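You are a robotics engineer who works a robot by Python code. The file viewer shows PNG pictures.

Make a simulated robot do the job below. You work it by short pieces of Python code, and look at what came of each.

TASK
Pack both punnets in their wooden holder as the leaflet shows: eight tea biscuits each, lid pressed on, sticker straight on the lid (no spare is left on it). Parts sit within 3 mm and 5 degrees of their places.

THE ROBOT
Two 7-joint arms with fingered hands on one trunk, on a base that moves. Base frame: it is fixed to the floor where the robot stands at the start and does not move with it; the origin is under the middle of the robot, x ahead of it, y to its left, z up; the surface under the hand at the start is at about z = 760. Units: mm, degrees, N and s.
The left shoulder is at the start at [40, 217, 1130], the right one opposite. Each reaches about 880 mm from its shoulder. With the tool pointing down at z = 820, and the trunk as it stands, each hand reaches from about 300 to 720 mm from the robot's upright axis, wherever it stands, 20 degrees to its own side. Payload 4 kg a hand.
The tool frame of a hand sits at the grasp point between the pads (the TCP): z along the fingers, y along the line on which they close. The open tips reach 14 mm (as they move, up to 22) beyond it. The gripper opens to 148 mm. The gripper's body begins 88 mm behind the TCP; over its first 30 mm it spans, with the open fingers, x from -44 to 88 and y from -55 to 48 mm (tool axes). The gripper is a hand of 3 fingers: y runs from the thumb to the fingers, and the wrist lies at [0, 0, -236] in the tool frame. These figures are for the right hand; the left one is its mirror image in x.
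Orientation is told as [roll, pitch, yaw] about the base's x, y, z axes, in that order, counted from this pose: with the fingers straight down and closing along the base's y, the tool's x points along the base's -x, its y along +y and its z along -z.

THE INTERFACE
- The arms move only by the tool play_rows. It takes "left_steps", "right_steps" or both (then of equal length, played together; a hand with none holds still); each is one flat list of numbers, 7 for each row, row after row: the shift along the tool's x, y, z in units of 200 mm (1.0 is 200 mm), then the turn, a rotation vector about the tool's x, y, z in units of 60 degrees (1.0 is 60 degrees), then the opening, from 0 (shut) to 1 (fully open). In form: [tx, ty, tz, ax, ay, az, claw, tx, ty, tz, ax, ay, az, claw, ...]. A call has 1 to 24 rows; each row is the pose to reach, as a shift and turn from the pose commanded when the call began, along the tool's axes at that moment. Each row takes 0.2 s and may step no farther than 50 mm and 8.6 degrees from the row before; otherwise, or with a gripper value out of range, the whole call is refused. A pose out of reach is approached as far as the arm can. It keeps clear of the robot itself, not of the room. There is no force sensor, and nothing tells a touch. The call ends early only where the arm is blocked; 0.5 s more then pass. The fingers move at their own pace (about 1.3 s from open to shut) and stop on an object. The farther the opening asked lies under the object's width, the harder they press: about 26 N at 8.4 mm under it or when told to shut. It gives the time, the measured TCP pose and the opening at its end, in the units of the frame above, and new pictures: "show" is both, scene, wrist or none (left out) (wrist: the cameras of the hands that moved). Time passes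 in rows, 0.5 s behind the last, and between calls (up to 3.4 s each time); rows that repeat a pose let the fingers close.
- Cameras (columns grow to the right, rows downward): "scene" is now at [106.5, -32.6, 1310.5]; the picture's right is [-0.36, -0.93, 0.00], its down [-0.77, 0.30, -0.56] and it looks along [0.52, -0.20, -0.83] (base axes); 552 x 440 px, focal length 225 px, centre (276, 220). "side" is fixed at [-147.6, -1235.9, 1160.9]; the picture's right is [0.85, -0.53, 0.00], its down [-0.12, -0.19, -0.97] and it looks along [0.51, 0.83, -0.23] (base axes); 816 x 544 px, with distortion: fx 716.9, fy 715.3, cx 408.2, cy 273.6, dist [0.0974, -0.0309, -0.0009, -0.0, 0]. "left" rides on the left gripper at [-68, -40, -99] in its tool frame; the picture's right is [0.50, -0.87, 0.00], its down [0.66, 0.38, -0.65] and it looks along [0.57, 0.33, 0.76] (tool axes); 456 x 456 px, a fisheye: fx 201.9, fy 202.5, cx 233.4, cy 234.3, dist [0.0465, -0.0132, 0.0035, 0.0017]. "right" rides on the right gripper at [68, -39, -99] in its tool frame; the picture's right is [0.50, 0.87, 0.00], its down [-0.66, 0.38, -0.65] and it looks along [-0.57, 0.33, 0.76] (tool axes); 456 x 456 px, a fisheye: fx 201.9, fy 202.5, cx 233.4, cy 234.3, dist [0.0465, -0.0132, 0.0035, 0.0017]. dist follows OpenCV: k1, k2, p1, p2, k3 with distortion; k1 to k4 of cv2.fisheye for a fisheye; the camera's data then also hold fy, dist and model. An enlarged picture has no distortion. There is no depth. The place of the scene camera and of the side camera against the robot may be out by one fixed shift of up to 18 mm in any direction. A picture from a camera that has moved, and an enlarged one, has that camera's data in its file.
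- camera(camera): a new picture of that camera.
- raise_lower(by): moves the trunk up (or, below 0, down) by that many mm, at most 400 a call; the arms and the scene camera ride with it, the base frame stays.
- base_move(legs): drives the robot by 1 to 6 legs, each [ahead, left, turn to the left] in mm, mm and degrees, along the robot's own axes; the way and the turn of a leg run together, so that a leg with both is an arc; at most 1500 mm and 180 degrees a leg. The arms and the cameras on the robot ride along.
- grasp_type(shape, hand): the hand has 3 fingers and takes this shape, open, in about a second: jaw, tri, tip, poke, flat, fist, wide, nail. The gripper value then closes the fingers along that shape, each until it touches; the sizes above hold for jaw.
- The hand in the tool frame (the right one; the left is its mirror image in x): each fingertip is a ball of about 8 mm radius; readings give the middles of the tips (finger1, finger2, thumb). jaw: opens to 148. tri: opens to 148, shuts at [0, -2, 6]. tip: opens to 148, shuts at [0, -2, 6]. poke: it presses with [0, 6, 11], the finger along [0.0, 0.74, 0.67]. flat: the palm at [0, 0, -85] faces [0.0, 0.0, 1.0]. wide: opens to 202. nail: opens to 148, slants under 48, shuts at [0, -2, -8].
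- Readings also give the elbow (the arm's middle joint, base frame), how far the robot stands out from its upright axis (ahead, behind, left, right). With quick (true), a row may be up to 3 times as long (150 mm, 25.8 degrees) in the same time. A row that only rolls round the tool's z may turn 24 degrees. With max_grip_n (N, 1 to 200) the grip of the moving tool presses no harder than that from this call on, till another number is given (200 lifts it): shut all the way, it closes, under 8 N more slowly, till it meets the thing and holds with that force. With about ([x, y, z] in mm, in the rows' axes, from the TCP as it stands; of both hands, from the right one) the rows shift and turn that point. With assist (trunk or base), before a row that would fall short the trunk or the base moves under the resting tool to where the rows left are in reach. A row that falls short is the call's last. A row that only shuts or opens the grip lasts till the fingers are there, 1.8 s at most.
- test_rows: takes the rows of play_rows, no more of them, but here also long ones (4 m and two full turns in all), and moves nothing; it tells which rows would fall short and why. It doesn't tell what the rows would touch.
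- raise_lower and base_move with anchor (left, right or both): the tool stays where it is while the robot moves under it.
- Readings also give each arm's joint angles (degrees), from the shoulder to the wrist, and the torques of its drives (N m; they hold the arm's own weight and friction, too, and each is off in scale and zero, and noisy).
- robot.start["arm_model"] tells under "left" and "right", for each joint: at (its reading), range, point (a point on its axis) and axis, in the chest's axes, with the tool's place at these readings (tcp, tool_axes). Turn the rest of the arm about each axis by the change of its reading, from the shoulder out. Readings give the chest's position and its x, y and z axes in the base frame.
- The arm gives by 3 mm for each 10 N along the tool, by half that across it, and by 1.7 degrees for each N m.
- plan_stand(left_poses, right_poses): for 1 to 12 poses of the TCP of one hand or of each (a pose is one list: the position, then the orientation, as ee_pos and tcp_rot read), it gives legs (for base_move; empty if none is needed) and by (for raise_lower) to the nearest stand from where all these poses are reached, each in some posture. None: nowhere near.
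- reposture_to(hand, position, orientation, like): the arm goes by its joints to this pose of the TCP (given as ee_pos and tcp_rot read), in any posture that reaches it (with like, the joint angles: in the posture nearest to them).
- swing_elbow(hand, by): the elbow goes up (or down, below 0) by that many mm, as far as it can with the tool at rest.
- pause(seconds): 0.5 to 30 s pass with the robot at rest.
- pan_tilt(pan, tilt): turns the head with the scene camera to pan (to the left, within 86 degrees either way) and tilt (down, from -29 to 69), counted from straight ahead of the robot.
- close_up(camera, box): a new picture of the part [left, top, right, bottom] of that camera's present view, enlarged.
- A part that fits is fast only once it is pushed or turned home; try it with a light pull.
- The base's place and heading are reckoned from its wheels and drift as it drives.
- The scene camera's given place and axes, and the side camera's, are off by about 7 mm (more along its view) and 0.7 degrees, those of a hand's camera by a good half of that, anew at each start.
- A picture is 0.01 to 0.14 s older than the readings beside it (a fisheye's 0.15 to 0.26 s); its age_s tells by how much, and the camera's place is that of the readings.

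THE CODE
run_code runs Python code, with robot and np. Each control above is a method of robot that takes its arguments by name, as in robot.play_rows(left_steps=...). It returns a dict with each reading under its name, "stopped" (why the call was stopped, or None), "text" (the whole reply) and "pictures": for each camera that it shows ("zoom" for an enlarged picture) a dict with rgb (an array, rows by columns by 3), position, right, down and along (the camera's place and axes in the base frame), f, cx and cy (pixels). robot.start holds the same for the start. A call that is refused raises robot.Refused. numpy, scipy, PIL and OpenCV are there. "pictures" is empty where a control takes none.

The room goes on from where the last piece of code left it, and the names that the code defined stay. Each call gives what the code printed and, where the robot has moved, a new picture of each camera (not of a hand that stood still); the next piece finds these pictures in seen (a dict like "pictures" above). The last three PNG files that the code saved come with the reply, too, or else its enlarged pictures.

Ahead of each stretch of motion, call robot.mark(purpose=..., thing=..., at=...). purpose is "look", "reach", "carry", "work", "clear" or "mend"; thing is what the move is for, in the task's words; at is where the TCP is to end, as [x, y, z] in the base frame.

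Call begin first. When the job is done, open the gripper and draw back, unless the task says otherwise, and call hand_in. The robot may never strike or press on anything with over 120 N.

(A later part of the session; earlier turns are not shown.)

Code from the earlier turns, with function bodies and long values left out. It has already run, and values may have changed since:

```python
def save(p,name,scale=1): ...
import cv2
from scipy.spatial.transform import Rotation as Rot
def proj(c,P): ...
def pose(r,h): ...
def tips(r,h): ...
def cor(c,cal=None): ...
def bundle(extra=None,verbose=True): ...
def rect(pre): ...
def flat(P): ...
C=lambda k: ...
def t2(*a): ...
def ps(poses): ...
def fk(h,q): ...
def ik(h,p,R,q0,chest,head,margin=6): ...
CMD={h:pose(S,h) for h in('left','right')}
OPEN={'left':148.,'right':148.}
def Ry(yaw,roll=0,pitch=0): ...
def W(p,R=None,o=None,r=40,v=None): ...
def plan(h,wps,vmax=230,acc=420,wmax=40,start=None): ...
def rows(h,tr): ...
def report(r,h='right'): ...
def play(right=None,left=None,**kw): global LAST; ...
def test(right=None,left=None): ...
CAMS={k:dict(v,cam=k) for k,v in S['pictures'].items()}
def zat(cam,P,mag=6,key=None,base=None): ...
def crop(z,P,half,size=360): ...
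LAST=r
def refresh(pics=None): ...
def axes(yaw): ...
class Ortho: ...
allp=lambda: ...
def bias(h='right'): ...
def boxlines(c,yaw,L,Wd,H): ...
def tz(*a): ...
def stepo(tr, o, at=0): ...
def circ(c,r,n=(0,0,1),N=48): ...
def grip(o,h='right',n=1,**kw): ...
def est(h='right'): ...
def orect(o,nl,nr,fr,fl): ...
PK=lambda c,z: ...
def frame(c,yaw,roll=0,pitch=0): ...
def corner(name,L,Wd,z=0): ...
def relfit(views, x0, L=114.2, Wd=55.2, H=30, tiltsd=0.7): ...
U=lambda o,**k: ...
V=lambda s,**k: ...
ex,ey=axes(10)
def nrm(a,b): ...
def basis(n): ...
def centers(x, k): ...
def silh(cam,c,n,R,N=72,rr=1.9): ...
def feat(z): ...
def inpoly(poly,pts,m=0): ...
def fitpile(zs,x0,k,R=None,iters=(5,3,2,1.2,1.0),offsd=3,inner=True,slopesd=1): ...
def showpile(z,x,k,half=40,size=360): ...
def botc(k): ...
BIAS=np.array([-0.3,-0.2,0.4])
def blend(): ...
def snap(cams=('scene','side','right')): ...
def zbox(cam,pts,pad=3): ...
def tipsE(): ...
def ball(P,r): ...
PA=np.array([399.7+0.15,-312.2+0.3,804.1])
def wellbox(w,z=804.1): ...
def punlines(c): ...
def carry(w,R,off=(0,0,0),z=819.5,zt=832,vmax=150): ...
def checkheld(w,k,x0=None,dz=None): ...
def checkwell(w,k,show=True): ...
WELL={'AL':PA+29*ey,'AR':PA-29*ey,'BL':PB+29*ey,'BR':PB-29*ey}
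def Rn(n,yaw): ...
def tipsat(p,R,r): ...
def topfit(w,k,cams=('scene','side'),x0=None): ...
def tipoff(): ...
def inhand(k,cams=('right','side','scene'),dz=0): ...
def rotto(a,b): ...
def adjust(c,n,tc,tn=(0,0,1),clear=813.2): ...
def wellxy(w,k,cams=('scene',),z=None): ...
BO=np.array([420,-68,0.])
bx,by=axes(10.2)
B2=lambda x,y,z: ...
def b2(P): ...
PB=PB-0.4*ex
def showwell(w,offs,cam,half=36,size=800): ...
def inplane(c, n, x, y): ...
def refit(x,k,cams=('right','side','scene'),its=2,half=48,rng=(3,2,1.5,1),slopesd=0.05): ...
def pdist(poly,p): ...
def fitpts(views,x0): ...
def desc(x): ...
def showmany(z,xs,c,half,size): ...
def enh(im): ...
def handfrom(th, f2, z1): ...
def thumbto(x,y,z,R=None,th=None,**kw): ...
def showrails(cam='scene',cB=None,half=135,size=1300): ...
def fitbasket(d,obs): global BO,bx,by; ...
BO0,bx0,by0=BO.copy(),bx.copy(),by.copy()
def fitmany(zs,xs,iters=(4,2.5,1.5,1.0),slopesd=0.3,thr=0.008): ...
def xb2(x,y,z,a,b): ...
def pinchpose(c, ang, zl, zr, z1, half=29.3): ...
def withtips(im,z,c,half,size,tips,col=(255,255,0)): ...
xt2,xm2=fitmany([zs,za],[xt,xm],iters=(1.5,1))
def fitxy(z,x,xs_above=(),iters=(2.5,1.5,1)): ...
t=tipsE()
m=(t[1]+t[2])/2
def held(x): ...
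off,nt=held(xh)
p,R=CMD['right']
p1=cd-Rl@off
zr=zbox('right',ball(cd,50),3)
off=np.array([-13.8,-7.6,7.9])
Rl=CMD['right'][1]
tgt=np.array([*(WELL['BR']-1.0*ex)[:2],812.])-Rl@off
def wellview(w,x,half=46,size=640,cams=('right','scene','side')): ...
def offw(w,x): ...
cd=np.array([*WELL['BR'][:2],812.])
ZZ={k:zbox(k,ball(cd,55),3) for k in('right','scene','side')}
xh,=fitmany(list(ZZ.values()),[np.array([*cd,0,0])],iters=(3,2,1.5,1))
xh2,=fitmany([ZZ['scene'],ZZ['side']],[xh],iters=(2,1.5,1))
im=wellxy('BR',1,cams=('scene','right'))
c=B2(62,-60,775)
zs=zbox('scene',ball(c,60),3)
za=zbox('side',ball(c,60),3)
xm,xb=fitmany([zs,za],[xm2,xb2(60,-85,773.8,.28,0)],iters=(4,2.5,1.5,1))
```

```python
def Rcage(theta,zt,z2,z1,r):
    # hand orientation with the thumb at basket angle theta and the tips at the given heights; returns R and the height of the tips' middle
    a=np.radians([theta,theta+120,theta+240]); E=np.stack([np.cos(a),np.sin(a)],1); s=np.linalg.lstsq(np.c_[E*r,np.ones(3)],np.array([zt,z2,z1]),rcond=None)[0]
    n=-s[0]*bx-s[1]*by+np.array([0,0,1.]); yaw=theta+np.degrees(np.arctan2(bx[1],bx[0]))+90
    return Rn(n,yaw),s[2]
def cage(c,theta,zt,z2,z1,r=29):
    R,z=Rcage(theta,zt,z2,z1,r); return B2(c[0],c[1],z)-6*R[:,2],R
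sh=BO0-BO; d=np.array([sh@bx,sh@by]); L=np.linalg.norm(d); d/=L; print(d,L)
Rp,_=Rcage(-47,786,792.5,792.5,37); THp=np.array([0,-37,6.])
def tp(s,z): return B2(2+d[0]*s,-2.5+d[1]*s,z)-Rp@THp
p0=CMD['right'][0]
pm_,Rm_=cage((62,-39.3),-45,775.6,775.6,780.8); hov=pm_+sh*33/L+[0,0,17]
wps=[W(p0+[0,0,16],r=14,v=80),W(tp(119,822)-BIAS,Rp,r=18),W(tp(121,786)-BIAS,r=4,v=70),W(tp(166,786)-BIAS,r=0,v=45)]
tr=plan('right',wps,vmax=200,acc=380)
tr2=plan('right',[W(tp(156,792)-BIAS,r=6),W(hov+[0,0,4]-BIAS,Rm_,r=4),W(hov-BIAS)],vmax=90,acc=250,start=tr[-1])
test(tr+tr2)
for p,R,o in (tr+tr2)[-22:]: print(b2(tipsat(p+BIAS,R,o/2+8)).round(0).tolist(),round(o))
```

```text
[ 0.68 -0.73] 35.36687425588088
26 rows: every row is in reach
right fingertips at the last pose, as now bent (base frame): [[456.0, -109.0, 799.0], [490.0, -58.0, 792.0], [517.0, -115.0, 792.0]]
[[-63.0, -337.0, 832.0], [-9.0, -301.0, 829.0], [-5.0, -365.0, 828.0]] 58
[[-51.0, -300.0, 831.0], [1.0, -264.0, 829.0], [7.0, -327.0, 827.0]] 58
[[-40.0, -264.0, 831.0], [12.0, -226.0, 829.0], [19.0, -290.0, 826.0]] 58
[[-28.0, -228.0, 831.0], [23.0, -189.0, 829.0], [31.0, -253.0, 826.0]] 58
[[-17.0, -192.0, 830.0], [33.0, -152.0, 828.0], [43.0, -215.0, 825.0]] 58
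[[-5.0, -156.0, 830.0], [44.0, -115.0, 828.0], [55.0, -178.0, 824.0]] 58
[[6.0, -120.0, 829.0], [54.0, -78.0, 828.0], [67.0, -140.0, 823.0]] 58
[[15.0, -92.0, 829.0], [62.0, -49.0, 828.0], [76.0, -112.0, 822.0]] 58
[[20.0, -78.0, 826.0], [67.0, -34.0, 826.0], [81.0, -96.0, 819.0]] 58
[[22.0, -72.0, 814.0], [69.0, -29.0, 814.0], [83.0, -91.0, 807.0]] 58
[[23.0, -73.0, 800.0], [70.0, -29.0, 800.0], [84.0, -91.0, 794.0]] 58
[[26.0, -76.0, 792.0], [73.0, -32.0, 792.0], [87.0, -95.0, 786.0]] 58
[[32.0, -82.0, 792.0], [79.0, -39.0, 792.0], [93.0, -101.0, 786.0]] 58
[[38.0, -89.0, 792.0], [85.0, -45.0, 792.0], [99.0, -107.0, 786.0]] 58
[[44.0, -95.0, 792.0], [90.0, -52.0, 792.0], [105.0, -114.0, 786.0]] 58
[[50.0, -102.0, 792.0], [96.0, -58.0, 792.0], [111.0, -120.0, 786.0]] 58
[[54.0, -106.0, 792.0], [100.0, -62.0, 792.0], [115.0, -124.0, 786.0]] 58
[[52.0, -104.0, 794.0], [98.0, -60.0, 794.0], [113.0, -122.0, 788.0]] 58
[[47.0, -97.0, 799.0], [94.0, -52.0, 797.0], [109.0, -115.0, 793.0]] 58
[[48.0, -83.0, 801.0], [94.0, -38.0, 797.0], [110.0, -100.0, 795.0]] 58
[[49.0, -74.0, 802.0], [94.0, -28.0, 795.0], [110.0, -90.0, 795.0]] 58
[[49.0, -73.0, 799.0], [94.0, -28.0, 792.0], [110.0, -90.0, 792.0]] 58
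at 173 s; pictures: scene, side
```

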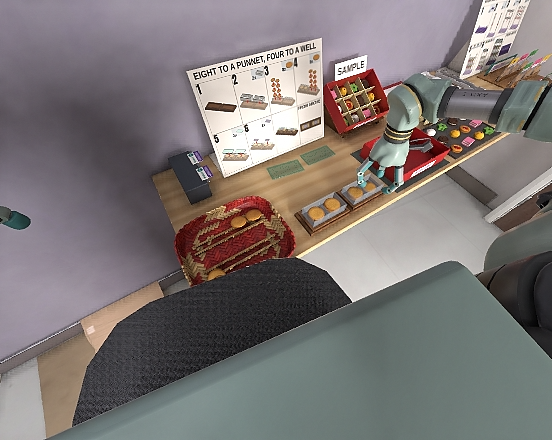

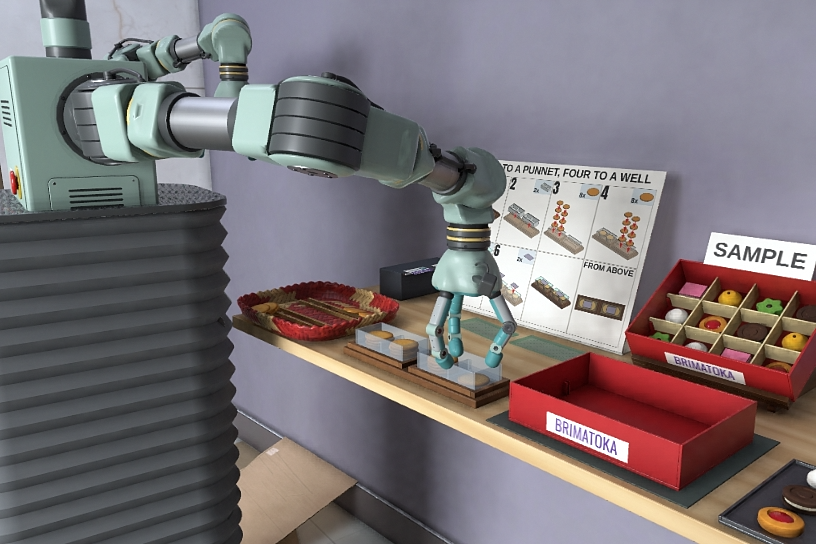

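```python
robot.mark(purpose='mend',thing='basket',at=[float(v) for v in tr[-1][0]])
r=play(tr)
robot.mark(purpose='reach',thing='tea biscuit',at=[float(v) for v in hov])
r=play(tr2); snap()
BO2=BO.copy(); BO=BO+sh*33/L
im,dB=showrails(size=1200); save(im,'b.png')
```

```text
t 178.0 stopped None | right [ 497.7 -125.7  796.6] rpy [6.4, 0.1, 53.6] w 58.0 | err [-0.57  1.1   0.74] [-0.25 -0.17  0.19]
   tips [[31.0, 17.4, 5.9], [-31.0, 18.0, 5.5], [0.5, -36.5, 6.6]] q [86.5, 29.7, -102.0, 93.1, -114.0, 89.7, 72.6] tq [18.23, 0.55, 5.9, 0.66, -0.17, -0.02, -0.13] chest [4.7, -0.1, 1125.6]
t 179.5 stopped None | right [487.5 -93.9 801.2] rpy [3.5, 5.9, 55.8] w 59.0 | err [ 0.37 -0.38  1.31] [0.04 0.07 0.21]
   tips [[31.0, 17.4, 5.9], [-31.0, 18.0, 5.5], [0.5, -36.5, 6.6]] q [88.8, 21.8, -105.0, 91.6, -115.5, 94.9, 75.0] tq [18.37, -0.78, 5.9, 0.14, -0.09, -0.02, -0.07] chest [4.9, 0.0, 1125.6]
reading-cmd, cam-cmd [ 0.37 -0.38  1.31] [ 0.85 -0.82 -0.31]
at 180 s; pictures: scene, right, side, b.png
```

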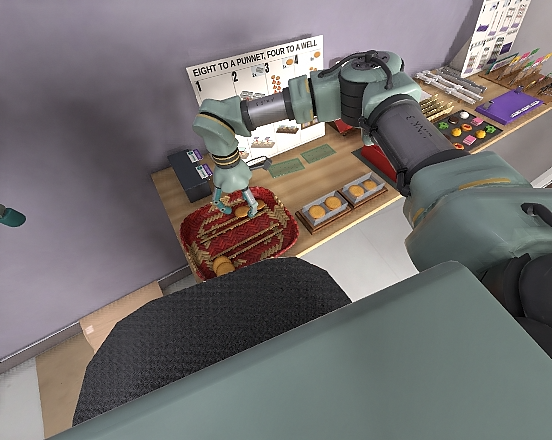

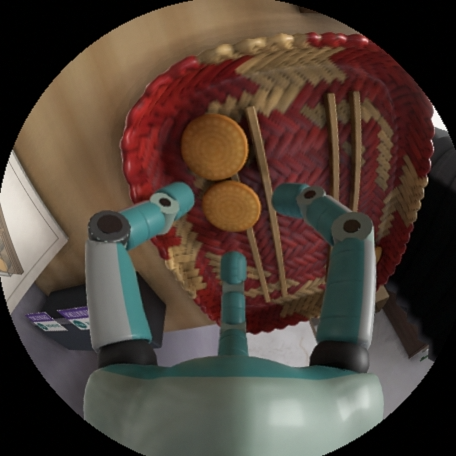

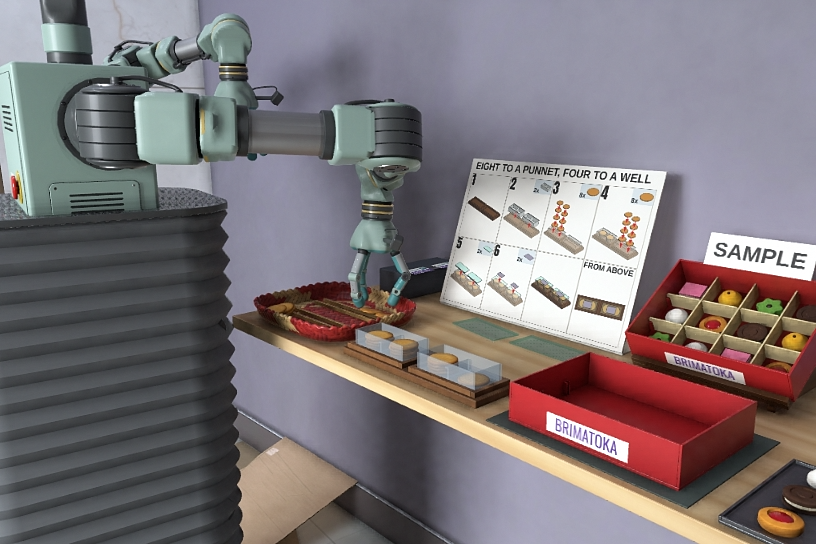

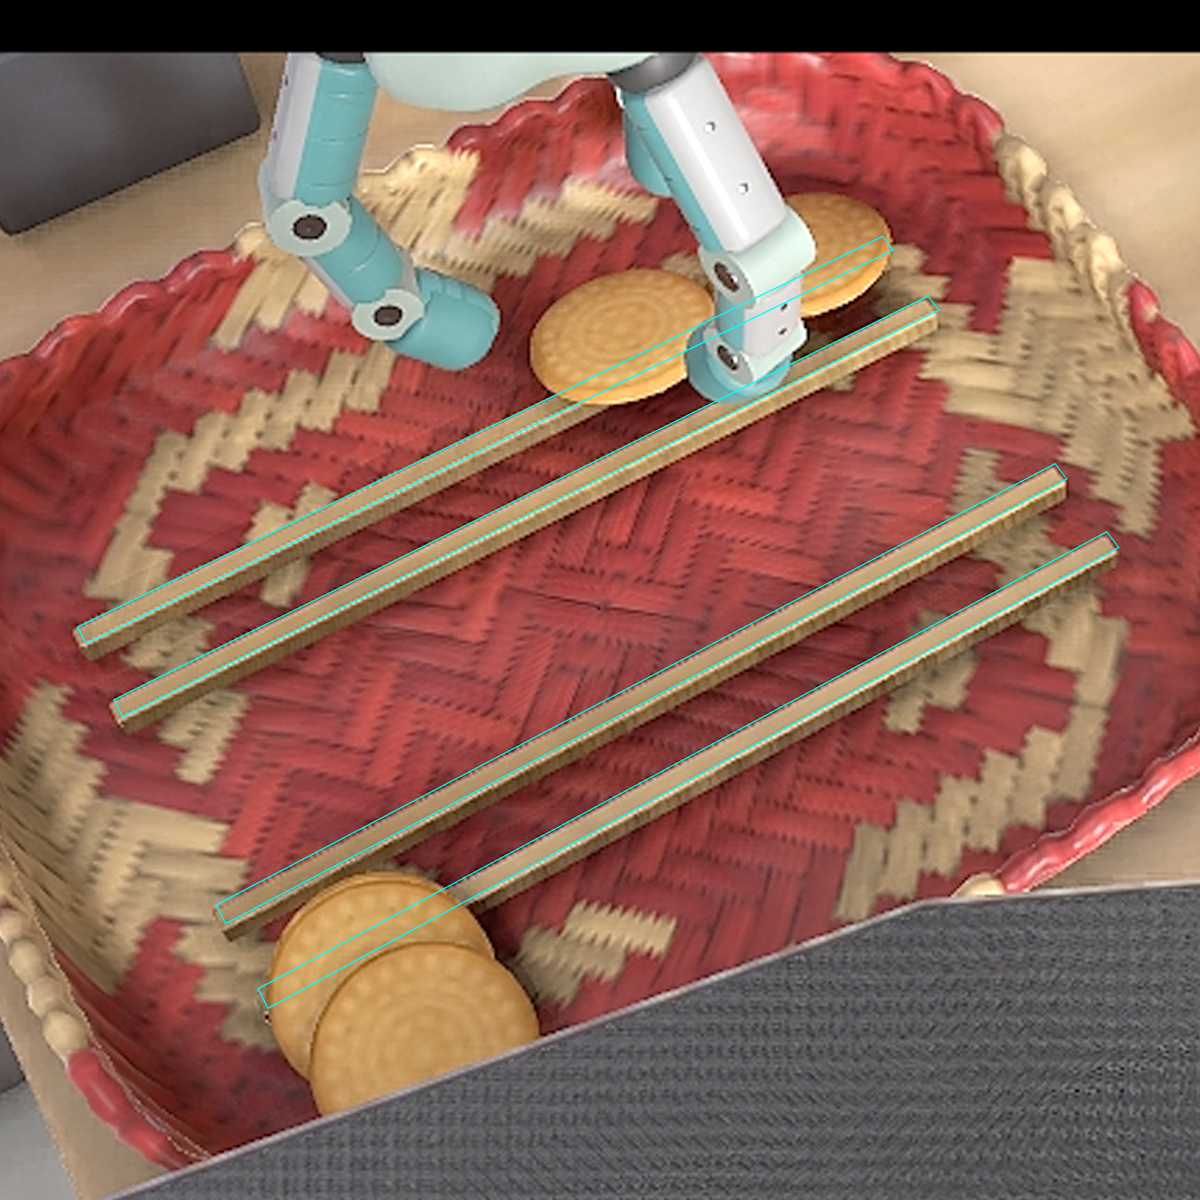

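```python
fitbasket(dB,[((53.2,102),(77,637)),((31.5,102),(114,711)),((31.5,-106.5),(932,305)),((-25.9,102),(217,917)),((-25.9,-106.5),(1059,474)),((-47.9,-106.5),(1111,543))])
print('from start',BO-BO0)
c=B2(62,-50,775); zs=zbox('scene',ball(c,60),3); za=zbox('side',ball(c,60),3); zr=zbox('right',ball(c,65),3)
xm,xb=fitmany([zr,zs,za],[xb2(62,-39.3,774,.255,0),xb2(60.7,-86.5,774.3,.28,0)],iters=(4,2.5,1.5,1))
for nm,z in(('hand',zr),('scene',zs)):
    x,e,n=fitxy(z,xm); print(nm,desc(x),e,n)
print(b2(tipsE()))
save(np.hstack([withtips(enh(showmany(z,[xm,xb],c,55,640)),z,c,55,640,tipsE()) for z in(zr,zs,za)]),'a.png')
```

```text
[[  53.3  103.1  772. ]
 [  31.4  103.   772. ]
 [  31.2 -105.9  772. ]
 [ -26.   102.9  772. ]
 [ -26.3 -105.7  772. ]
 [ -48.5 -105.7  772. ]]
origin [417.72 -65.78] yaw 10.324765673988104 res [[0.2, 0.3], [-0.1, 0.2], [0.1, -0.2], [-0.1, 0.0], [0.0, -0.1], [-0.1, -0.2]]
from start [-2.28  2.22  0.  ]
[ 62.2 -38.1 773.9] normal(basket) 0.263 0.009 tilt 14.8 (0.2, 174)
[ 61.2 -84.5 774.3] normal(basket) 0.271 0.020 tilt 15.2 (0.12, 112)
hand [ 62.3 -37.7 773.9] normal(basket) 0.263 0.009 tilt 14.8 0.10146368817092816 72
scene [ 61.9 -38.7 773.9] normal(basket) 0.263 0.009 tilt 14.8 0.14250125045310144 57
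[[ 28.92 -50.15 798.71]
 [ 71.8   -5.75 792.84]
 [ 88.23 -66.51 791.63]]
at 180 s; pictures: a.png
```

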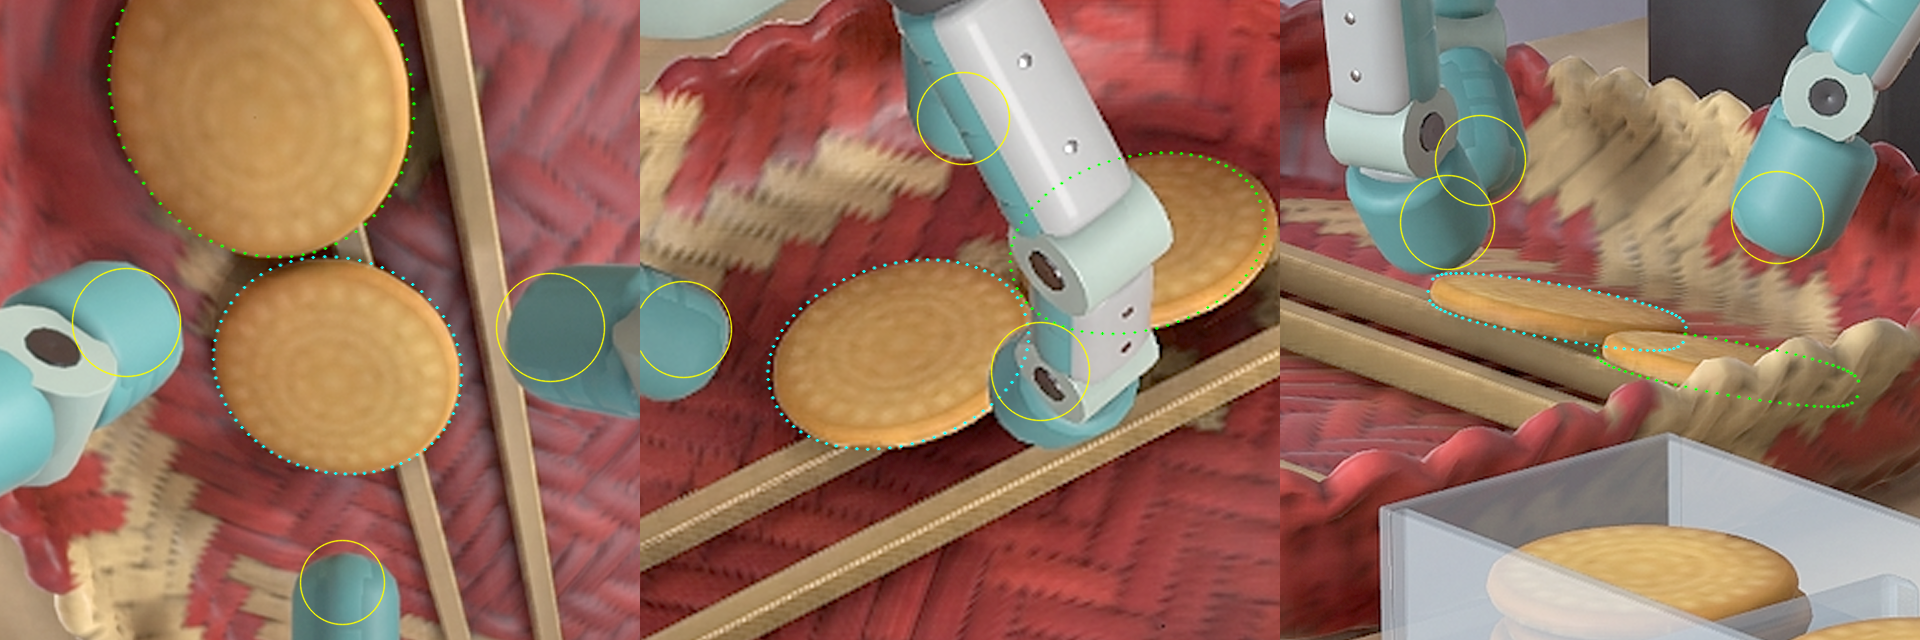

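```python
pg,Rg=cage((62.1,-38.2),-49,774.4,774.4,781.3,r=28)
print(b2(tipsat(pg,Rg,34))); print(b2(tipsat(pg,Rg,28)))
robot.mark(purpose='reach',thing='tea biscuit',at=[float(v) for v in pg])
r=play(stepo(plan('right',[W(pg+[0,0,6]-BIAS,Rg,r=2,v=35),W(pg-BIAS,v=20)],vmax=60,acc=150),52,at=0))
r=grip(36,max_grip_n=5); print(b2(pose(LAST,'right')[0]+np.array(LAST['right_fingertips'])@pose(LAST,'right')[1].T))
p0=CMD['right'][0]
robot.mark(purpose='carry',thing='tea biscuit',at=[float(v) for v in p0+[0,0,10]])
r=play(plan('right',[W(p0+[0,0,10],v=20)],vmax=40,acc=100)); snap()
print(b2(tipsE()),LAST['right_fingertips'])
c=B2(62,-38,782)
zs=zbox('scene',ball(c,50),3); za=zbox('side',ball(c,50),3); zr=zbox('right',ball(c,55),3)
xh,=fitmany([zr,zs,za],[xb2(62,-38,783.5,.26,0)],iters=(4,3,2,1.2)); print(held(xh))
save(np.hstack([withtips(enh(showmany(z,[xh],c,44,640)),z,c,44,640,tipsE()) for z in(zr,zs,za)]),'a.png')
```

```text
[[ 29.17 -44.6  782.21]
 [ 72.95  -6.1  773.94]
 [ 84.19 -63.9  773.94]]
[[ 34.98 -43.47 781.24]
 [ 71.03 -11.76 774.43]
 [ 80.29 -59.37 774.43]]
t 180.9 stopped None | right [488.2 -91.2 782.1] rpy [4.5, 8.0, 51.8] w 51.4 | err [ 1.33  0.47 -0.12] [-0.06 -0.2   0.17]
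   tips [[29.4, 17.4, 6.8], [-29.3, 16.9, 7.2], [0.6, -33.9, 6.1]] q [86.7, 20.1, -105.3, 87.7, -114.8, 95.5, 76.6] tq [17.94, -0.16, 5.86, 0.29, -0.12, 0.0, -0.03] chest [4.9, 0.0, 1125.6]
t 182.0 stopped None | right [486.2 -91.2 782.9] rpy [4.5, 8.0, 51.8] w 39.8 | err [-0.67  0.47  0.68] [-0.06 -0.2   0.17]
   tips [[24.0, 12.1, 4.7], [-23.5, 12.9, 5.5], [-0.2, -23.5, 4.3]] q [86.7, 20.1, -105.3, 87.7, -114.8, 95.5, 76.6] tq [17.92, -0.13, 4.98, 0.18, -0.18, 0.04, -0.1] chest [4.4, 0.3, 1125.6]
[[ 36.39 -44.06 782.54]
 [ 70.98 -12.33 775.2 ]
 [ 77.62 -55.02 776.8 ]]
t 183.2 stopped None | right [486.6 -92.5 791.7] rpy [4.6, 8.0, 51.7] w 39.4 | err [-0.27 -0.83 -0.52] [-0.   -0.12  0.06]
   tips [[24.0, 12.1, 4.7], [-23.5, 12.6, 6.5], [-0.1, -24.3, 5.2]] q [87.7, 20.4, -105.1, 88.4, -114.4, 96.3, 76.5] tq [19.29, -0.21, 6.0, 0.31, 0.09, 0.2, -0.15] chest [4.9, 0.0, 1125.6]
reading-cmd, cam-cmd [-0.27 -0.83 -0.52] [-1.18 -0.47 -0.42]
[[ 36.28 -44.95 791.72]
 [ 70.98 -13.56 783.38]
 [ 77.77 -56.71 784.94]] [[24.0, 12.1, 4.7], [-23.5, 12.6, 6.5], [-0.1, -24.3, 5.2]]
[ 62.7 -39.3 782.5] normal(basket) 0.363 -0.071 tilt 20.3 (0.21, 112)
(array([-0.63, -1.61,  9.47]), array([-0.08, -0.2 , -0.98]))
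at 183 s; pictures: scene, right, side, a.png
```

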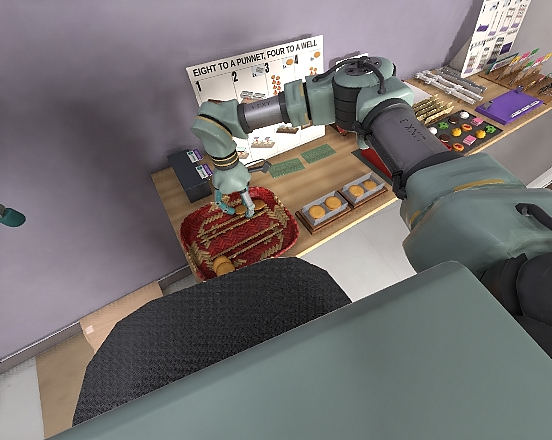

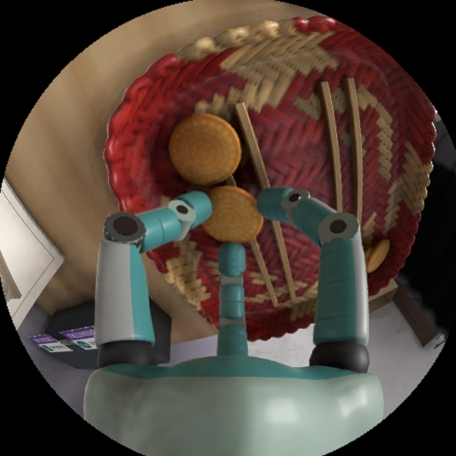

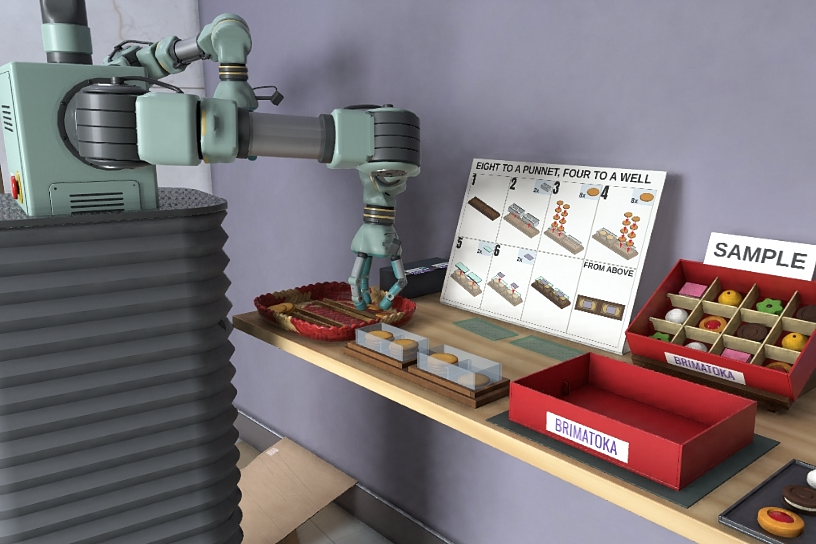

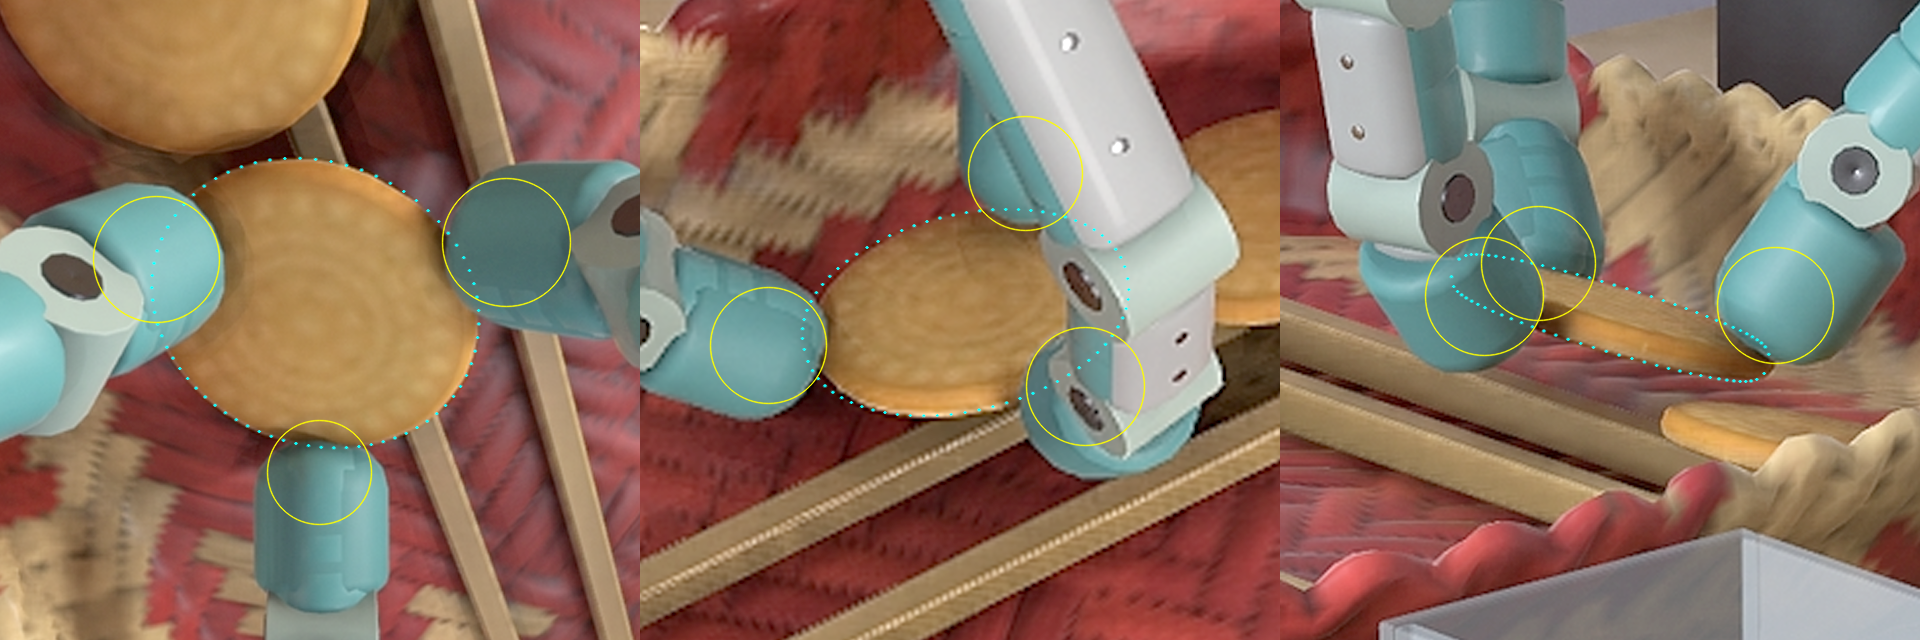

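```python
off,nt=held(xh)
_,Rf=cage((50,-22),-60,775,775,775)
cd=B2(50.0,-21,779.9); p1=cd-Rf@off
print(b2(tipsat(p1,Rf,27)),Rf@nt)
robot.mark(purpose='mend',thing='tea biscuit',at=[float(v) for v in p1])
r=play(plan('right',[W(p1+[0,0,4]-BIAS,Rf,r=3,v=40),W(p1-BIAS,v=15)],vmax=60,acc=150,wmax=25))
r=grip(54); snap()
print(b2(tipsE()),LAST['right_fingertips'])
c=B2(50,-21,776)
zs=zbox('scene',ball(c,50),3); za=zbox('side',ball(c,50),3); zr=zbox('right',ball(c,55),3)
xm,=fitmany([zr,zs,za],[xb2(50,-21,775.4,0,0)],iters=(5,4,3,2,1.2))
save(np.hstack([withtips(enh(showmany(z,[xm],c,46,640)),z,c,46,640,tipsE()) for z in(zr,zs,za)]),'a.png')
```

```text
[[ 21.65 -19.92 783.37]
 [ 62.15   3.46 783.37]
 [ 62.15 -43.3  783.37]] [ 0.19 -0.1   0.98]
t 185.0 stopped None | right [470.5 -77.1 788.5] rpy [0.1, -0.1, 40.5] w 39.3 | err [ 1.05 -0.65 -0.47] [ 0.14 -0.01  0.18]
   tips [[24.0, 12.1, 4.7], [-23.5, 12.1, 4.9], [0.0, -24.5, 5.5]] q [85.3, 23.8, -102.0, 101.5, -124.8, 92.0, 101.1] tq [17.4, 0.13, 5.96, 1.16, -0.15, -0.1, -0.07] chest [4.8, 0.0, 1125.6]
t 186.3 stopped None | right [470.3 -77.4 788.3] rpy [0.1, 0.0, 40.5] w 53.5 | err [ 0.85 -0.95 -0.67] [0.08 0.06 0.18]
   tips [[29.8, 17.7, 5.4], [-29.9, 16.8, 6.5], [0.4, -35.0, 5.7]] q [85.2, 23.9, -102.1, 101.5, -124.8, 92.0, 101.1] tq [17.83, -0.25, 6.08, 0.81, -0.09, -0.01, -0.1] chest [4.8, 0.0, 1125.6]
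reading-cmd, cam-cmd [ 0.85 -0.95 -0.67] [-1.13 -0.04 -0.81]
[[ 14.06 -19.78 783.24]
 [ 66.13   9.42 782.14]
 [ 65.94 -50.59 782.86]] [[29.8, 17.7, 5.4], [-29.9, 16.8, 6.5], [0.4, -35.0, 5.7]]
[ 50.4 -21.9 775.5] normal(basket) 0.018 0.009 tilt 1.1 (0.3, 165)
at 186 s; pictures: scene, right, side, a.png
```

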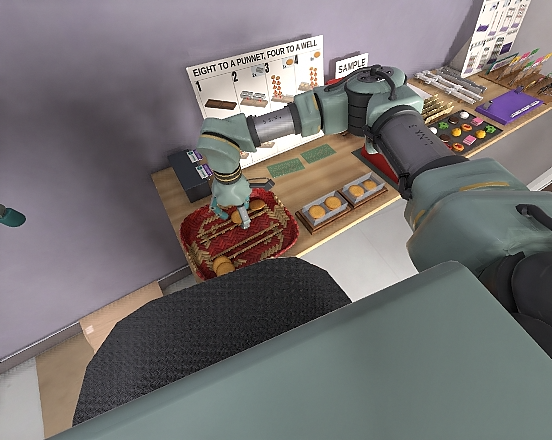

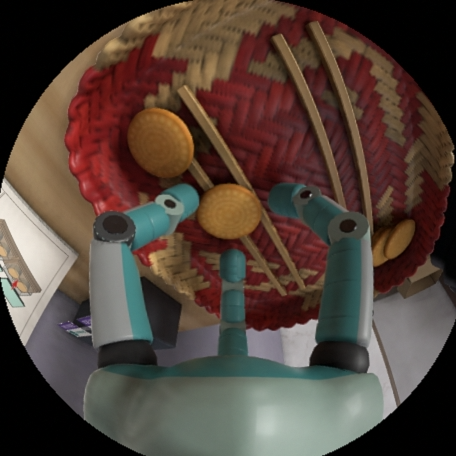

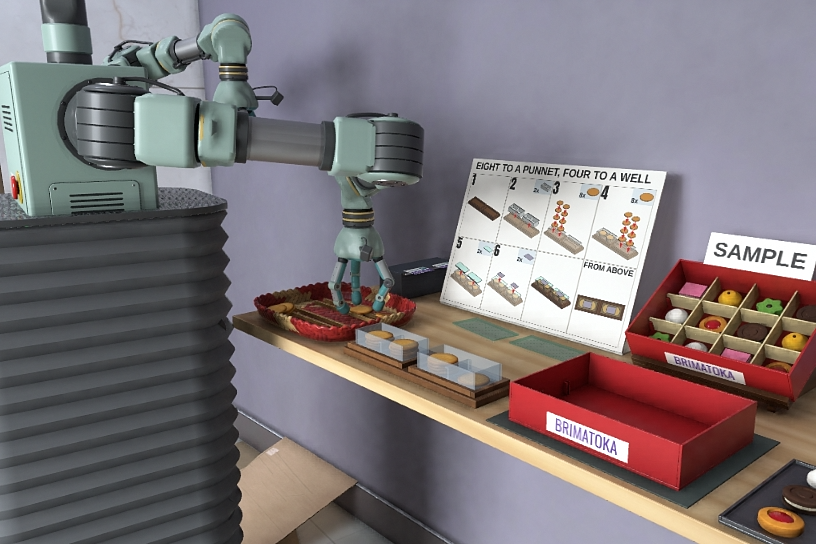

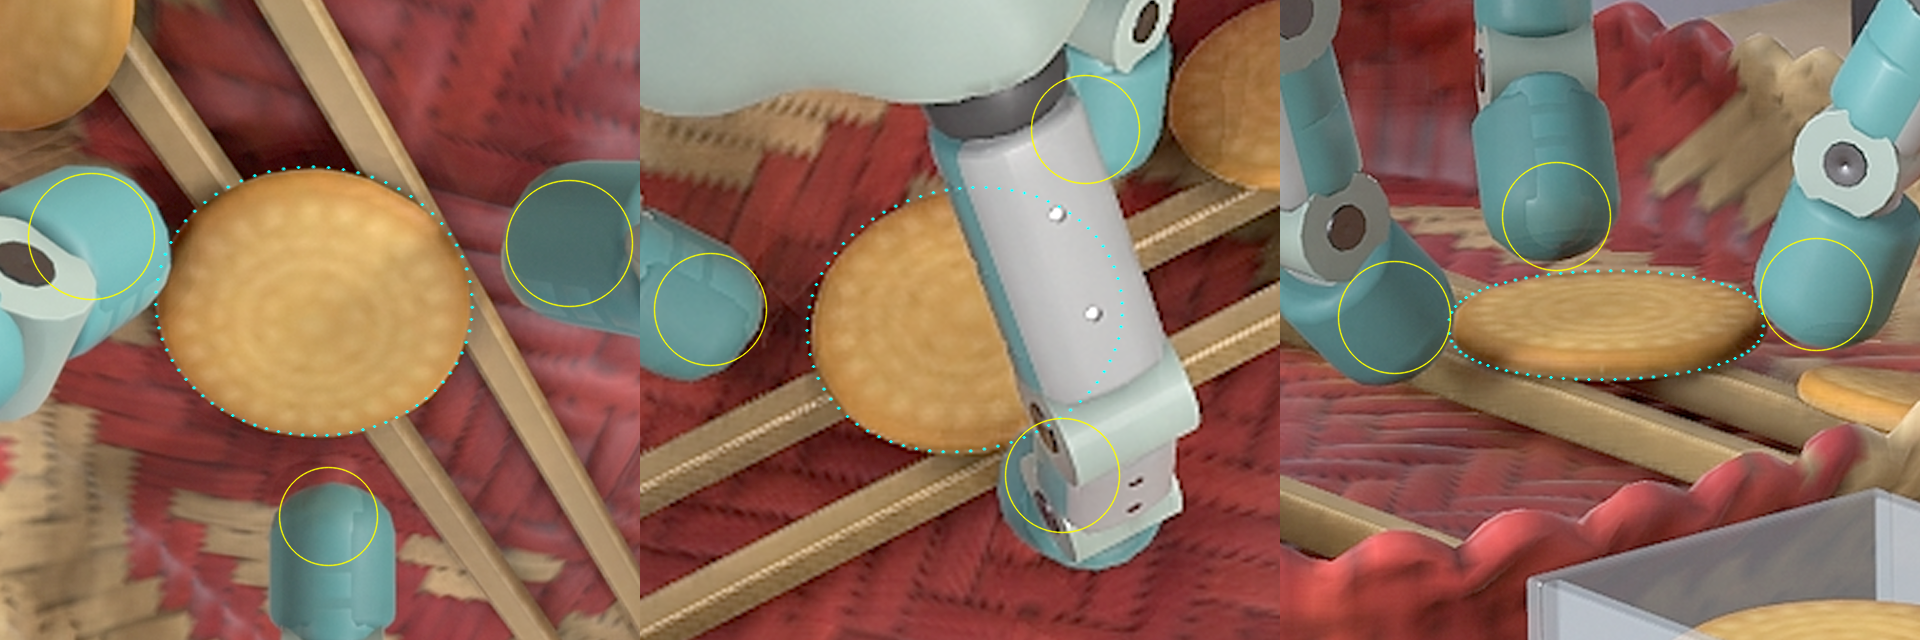

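```python
pg,Rg=cage((50.5,-21.8),-60,775.3,775.3,775.3)
robot.mark(purpose='reach',thing='tea biscuit',at=[float(v) for v in pg])
r=play(plan('right',[W(pg-BIAS,Rg,v=25)],vmax=50,acc=150))
r=grip(38,max_grip_n=5)
t=np.array(LAST['right_fingertips']); print(np.linalg.norm(t[:,:2],axis=1),tipoff())
assert np.linalg.norm(t[:,:2],axis=1).mean()>27.3
o=tipoff(); Rw=Ry(100); offv=Rw@o
robot.mark(purpose='carry',thing='tea biscuit',at=[float(v) for v in [*WELL['BR'][:2],819.5]])
r=carry('BR',Rw,off=offv-0.9*ex+1.2*ey); snap()
def checkwell(w,k=1,z0=812.5):
    global ZZ
    cd=np.array([*WELL[w][:2],z0]); ZZ={c_:zbox(c_,ball(cd,55),3) for c_ in('right','scene','side')}
    xh,=fitmany(list(ZZ.values()),[np.array([*cd,0,0])],iters=(4,3,2,1.5,1)); print('all',offw(w,xh))
    for c_ in('right','scene'): x,e,n=fitxy(ZZ[c_],xh); print(c_,offw(w,x),round(e,2),n)
    save(wellview(w,xh),'a.png'); print('tips z',tipsE()[:,2]); return xh
xh=checkwell('BR')
```

```text
t 187.2 stopped None | right [472.4 -77.7 781. ] rpy [0.1, 0.0, 40.5] w 53.8 | err [0.79 0.27 0.1 ] [0.08 0.06 0.18]
   tips [[29.8, 17.7, 5.4], [-29.9, 16.8, 6.5], [0.4, -35.0, 5.7]] q [84.5, 23.9, -102.3, 100.7, -125.1, 91.3, 100.7] tq [17.3, -0.73, 5.97, 0.57, -0.15, -0.11, -0.12] chest [4.8, 0.0, 1125.6]
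t 188.4 stopped None | right [472.7 -77.3 780.7] rpy [0.1, 0.0, 40.5] w 42.0 | err [ 1.09  0.67 -0.2 ] [0.08 0.06 0.18]
   tips [[25.0, 14.4, 5.5], [-24.9, 14.4, 6.2], [-0.7, -27.7, 6.4]] q [84.5, 23.8, -102.3, 100.6, -125.1, 91.3, 100.7] tq [17.85, -0.23, 6.15, 1.01, -0.09, 0.0, -0.09] chest [4.8, 0.0, 1125.6]
[28.85 28.76 27.71] [0.05 0.73 6.03]
t 193.9 stopped None | right [ 432.7 -487.1  818.5] rpy [-0.2, 0.0, 99.9] w 41.3 | err [ 0.26 -0.34 -0.6 ] [ 0.03 -0.2  -0.1 ]
   tips [[23.5, 14.3, 6.4], [-26.6, 14.5, 6.2], [-0.7, -27.7, 6.4]] q [100.8, 73.4, -117.3, 96.4, -114.0, 86.2, -13.0] tq [11.67, -2.66, 6.3, 0.36, -0.17, 0.04, -0.04] chest [3.5, -0.4, 1126.3]
reading-cmd, cam-cmd [ 0.26 -0.34 -0.6 ] [-0.5  -0.77 -0.51]
[ -62.6 -415.7  813.3] normal(basket) 0.016 0.039 tilt 2.4 (0.16, 100)
all off well 0.3 0.1 z 813.3 tilt [0.5 2.3]
right off well 0.3 0.0 z 813.3 tilt [0.5 2.3] 0.14 50
scene off well 0.4 0.1 z 813.3 tilt [0.5 2.3] 0.29 29
tips z [812.42 812.63 812.56]
at 194 s; pictures: scene, right, side, a.png
```

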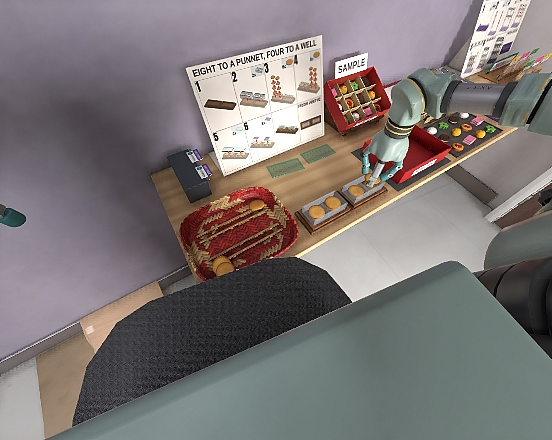

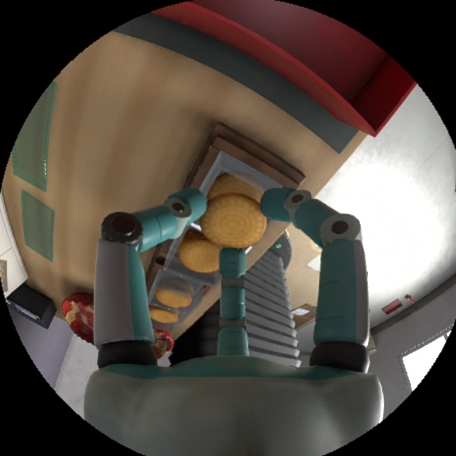

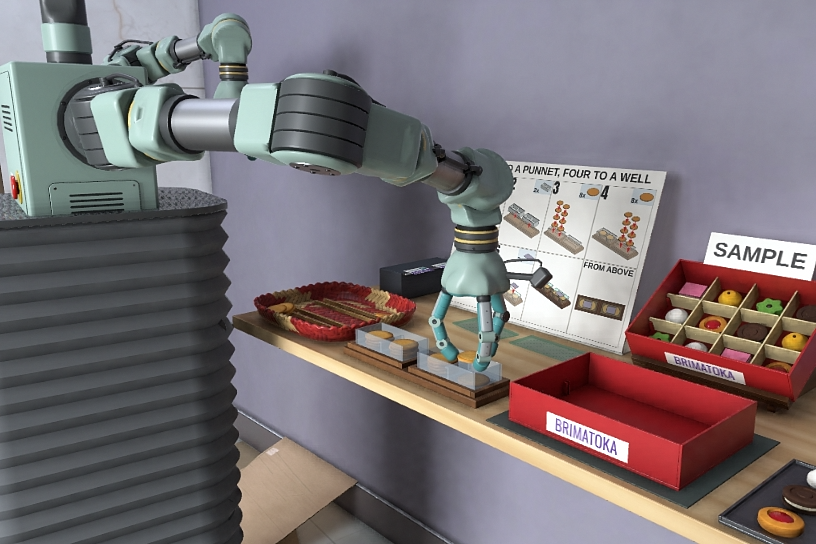

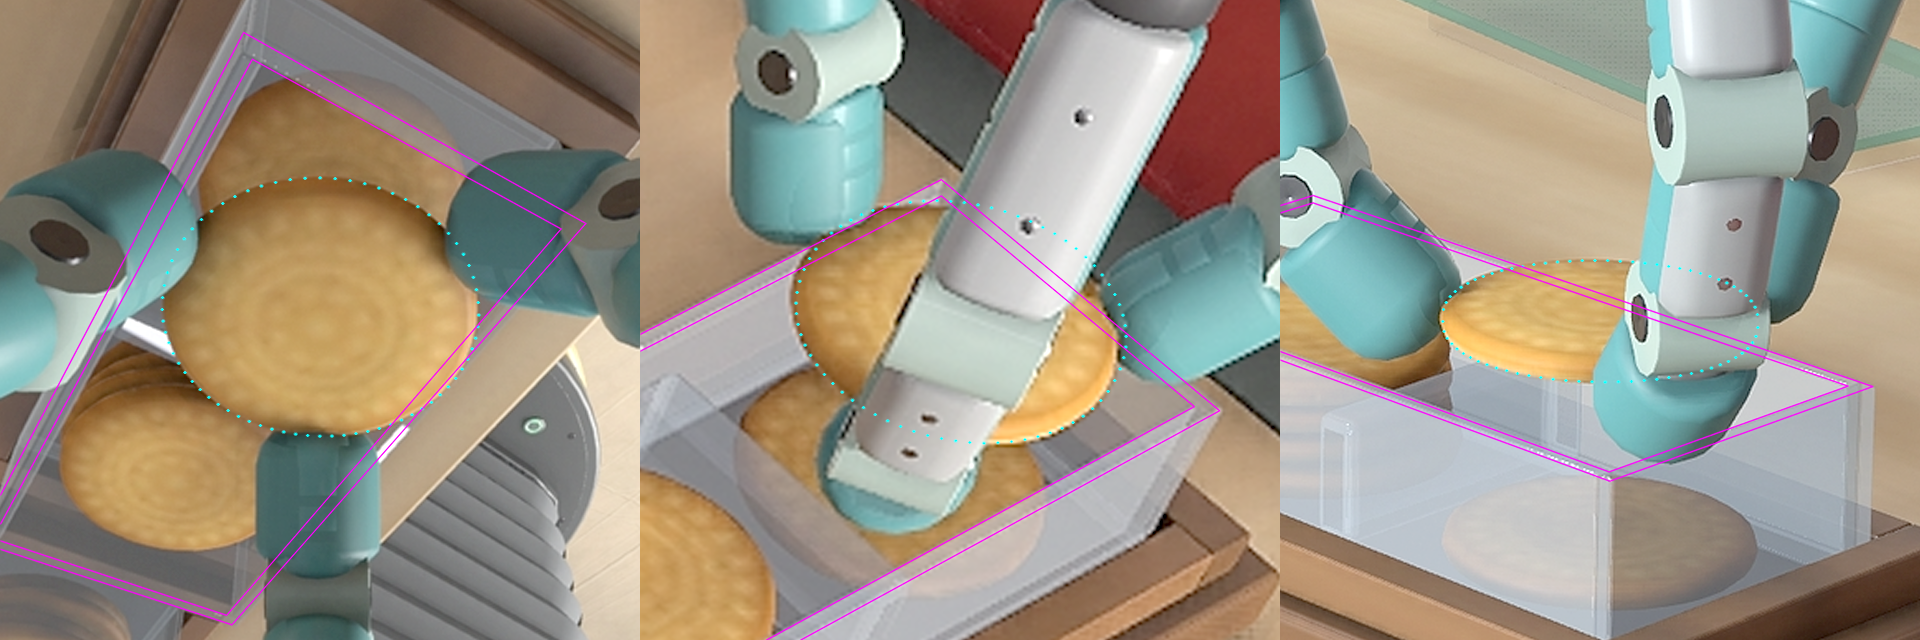

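```python
tc=np.array([*(WELL['BR']+0.7*ex-0.7*ey)[:2],813.3])
p2,R2=adjust(xh[:3],nrm(xh[3],xh[4]),tc,clear=812.8); print(p2-CMD['right'][0])
robot.mark(purpose='carry',thing='tea biscuit',at=[float(v) for v in p2])
r=play([(p2,R2,OPEN['right'])]*2)
robot.mark(purpose='clear',thing='tea biscuit',at=[float(v) for v in p2])
r=grip(56); snap()
im=wellxy('BR',2,cams=('scene','right'))
save(np.hstack([showwell('BR',[],c_,size=620) for c_ in('right','scene','side')]),'a.png')
c=B2(-66,80,777); zs2=zbox('scene',ball(c,70),3); za2=zbox('side',ball(c,70),3)
xf=fitmany([zs2,za2],[xb2(-78.3,79.4,777.8,-.28,0),xb2(-60.3,79.8,777.8,-.28,0),xb2(-57.3,79.5,773.6,-.28,0)],iters=(2.5,1.5,1),slopesd=0.03)
save(np.hstack([enh(showmany(z,xf,c,62,900)) for z in(zs2,za2)]),'b.png')
c=B2(61,-85,775); zs=zbox('scene',ball(c,65),3); za=zbox('side',ball(c,60),3)
xb,=fitmany([zs,za],[xb2(61,-85,774.3,.28,0)],iters=(3,2,1)); save(np.hstack([enh(showmany(z,[xb],c,60,800)) for z in(zs,za)]),'c.png')
```

```text
[ 0.43 -0.96  0.83]
t 194.9 stopped None | right [ 433.2 -488.1  820.6] rpy [-1.0, -2.2, 99.9] w 43.3 | err [ 0.32 -0.37  0.67] [ 0.   -0.08 -0.12]
   tips [[24.7, 13.8, 6.5], [-24.6, 15.2, 5.6], [-0.2, -28.1, 4.6]] q [100.4, 74.2, -116.4, 95.1, -111.2, 85.2, -15.2] tq [10.82, -2.63, 6.17, 0.02, -0.04, -0.08, -0.11] chest [3.5, -0.4, 1126.3]
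t 196.2 stopped None | right [ 433.2 -488.2  820.7] rpy [-1.0, -2.2, 99.9] w 55.4 | err [ 0.32 -0.47  0.77] [ 0.   -0.08 -0.12]
   tips [[31.3, 17.6, 6.0], [-31.2, 18.3, 6.1], [0.4, -36.1, 5.8]] q [100.4, 74.2, -116.4, 95.1, -111.3, 85.2, -15.2] tq [10.98, -3.25, 6.23, 0.1, -0.04, -0.08, -0.09] chest [3.5, -0.4, 1126.3]
reading-cmd, cam-cmd [ 0.32 -0.47  0.77] [ 0.24 -0.95 -0.52]
well BR biscuit 2 offset 1.0 -0.4 rms 0.4 55
[-79.4  77.8 778.5] normal(basket) -0.262 0.010 tilt 14.7 (0.1, 68)
[-61.1  79.5 778.5] normal(basket) -0.248 0.020 tilt 14.0 (0.21, 79)
[-57.1  79.2 772.3] normal(basket) -0.268 0.146 tilt 17.0 (0.26, 50)
[ 61.4 -86.7 773.6] normal(basket) 0.273 -0.021 tilt 15.3 (0.2, 109)
at 196 s; pictures: scene, right, side, a.png, b.png, c.png
```

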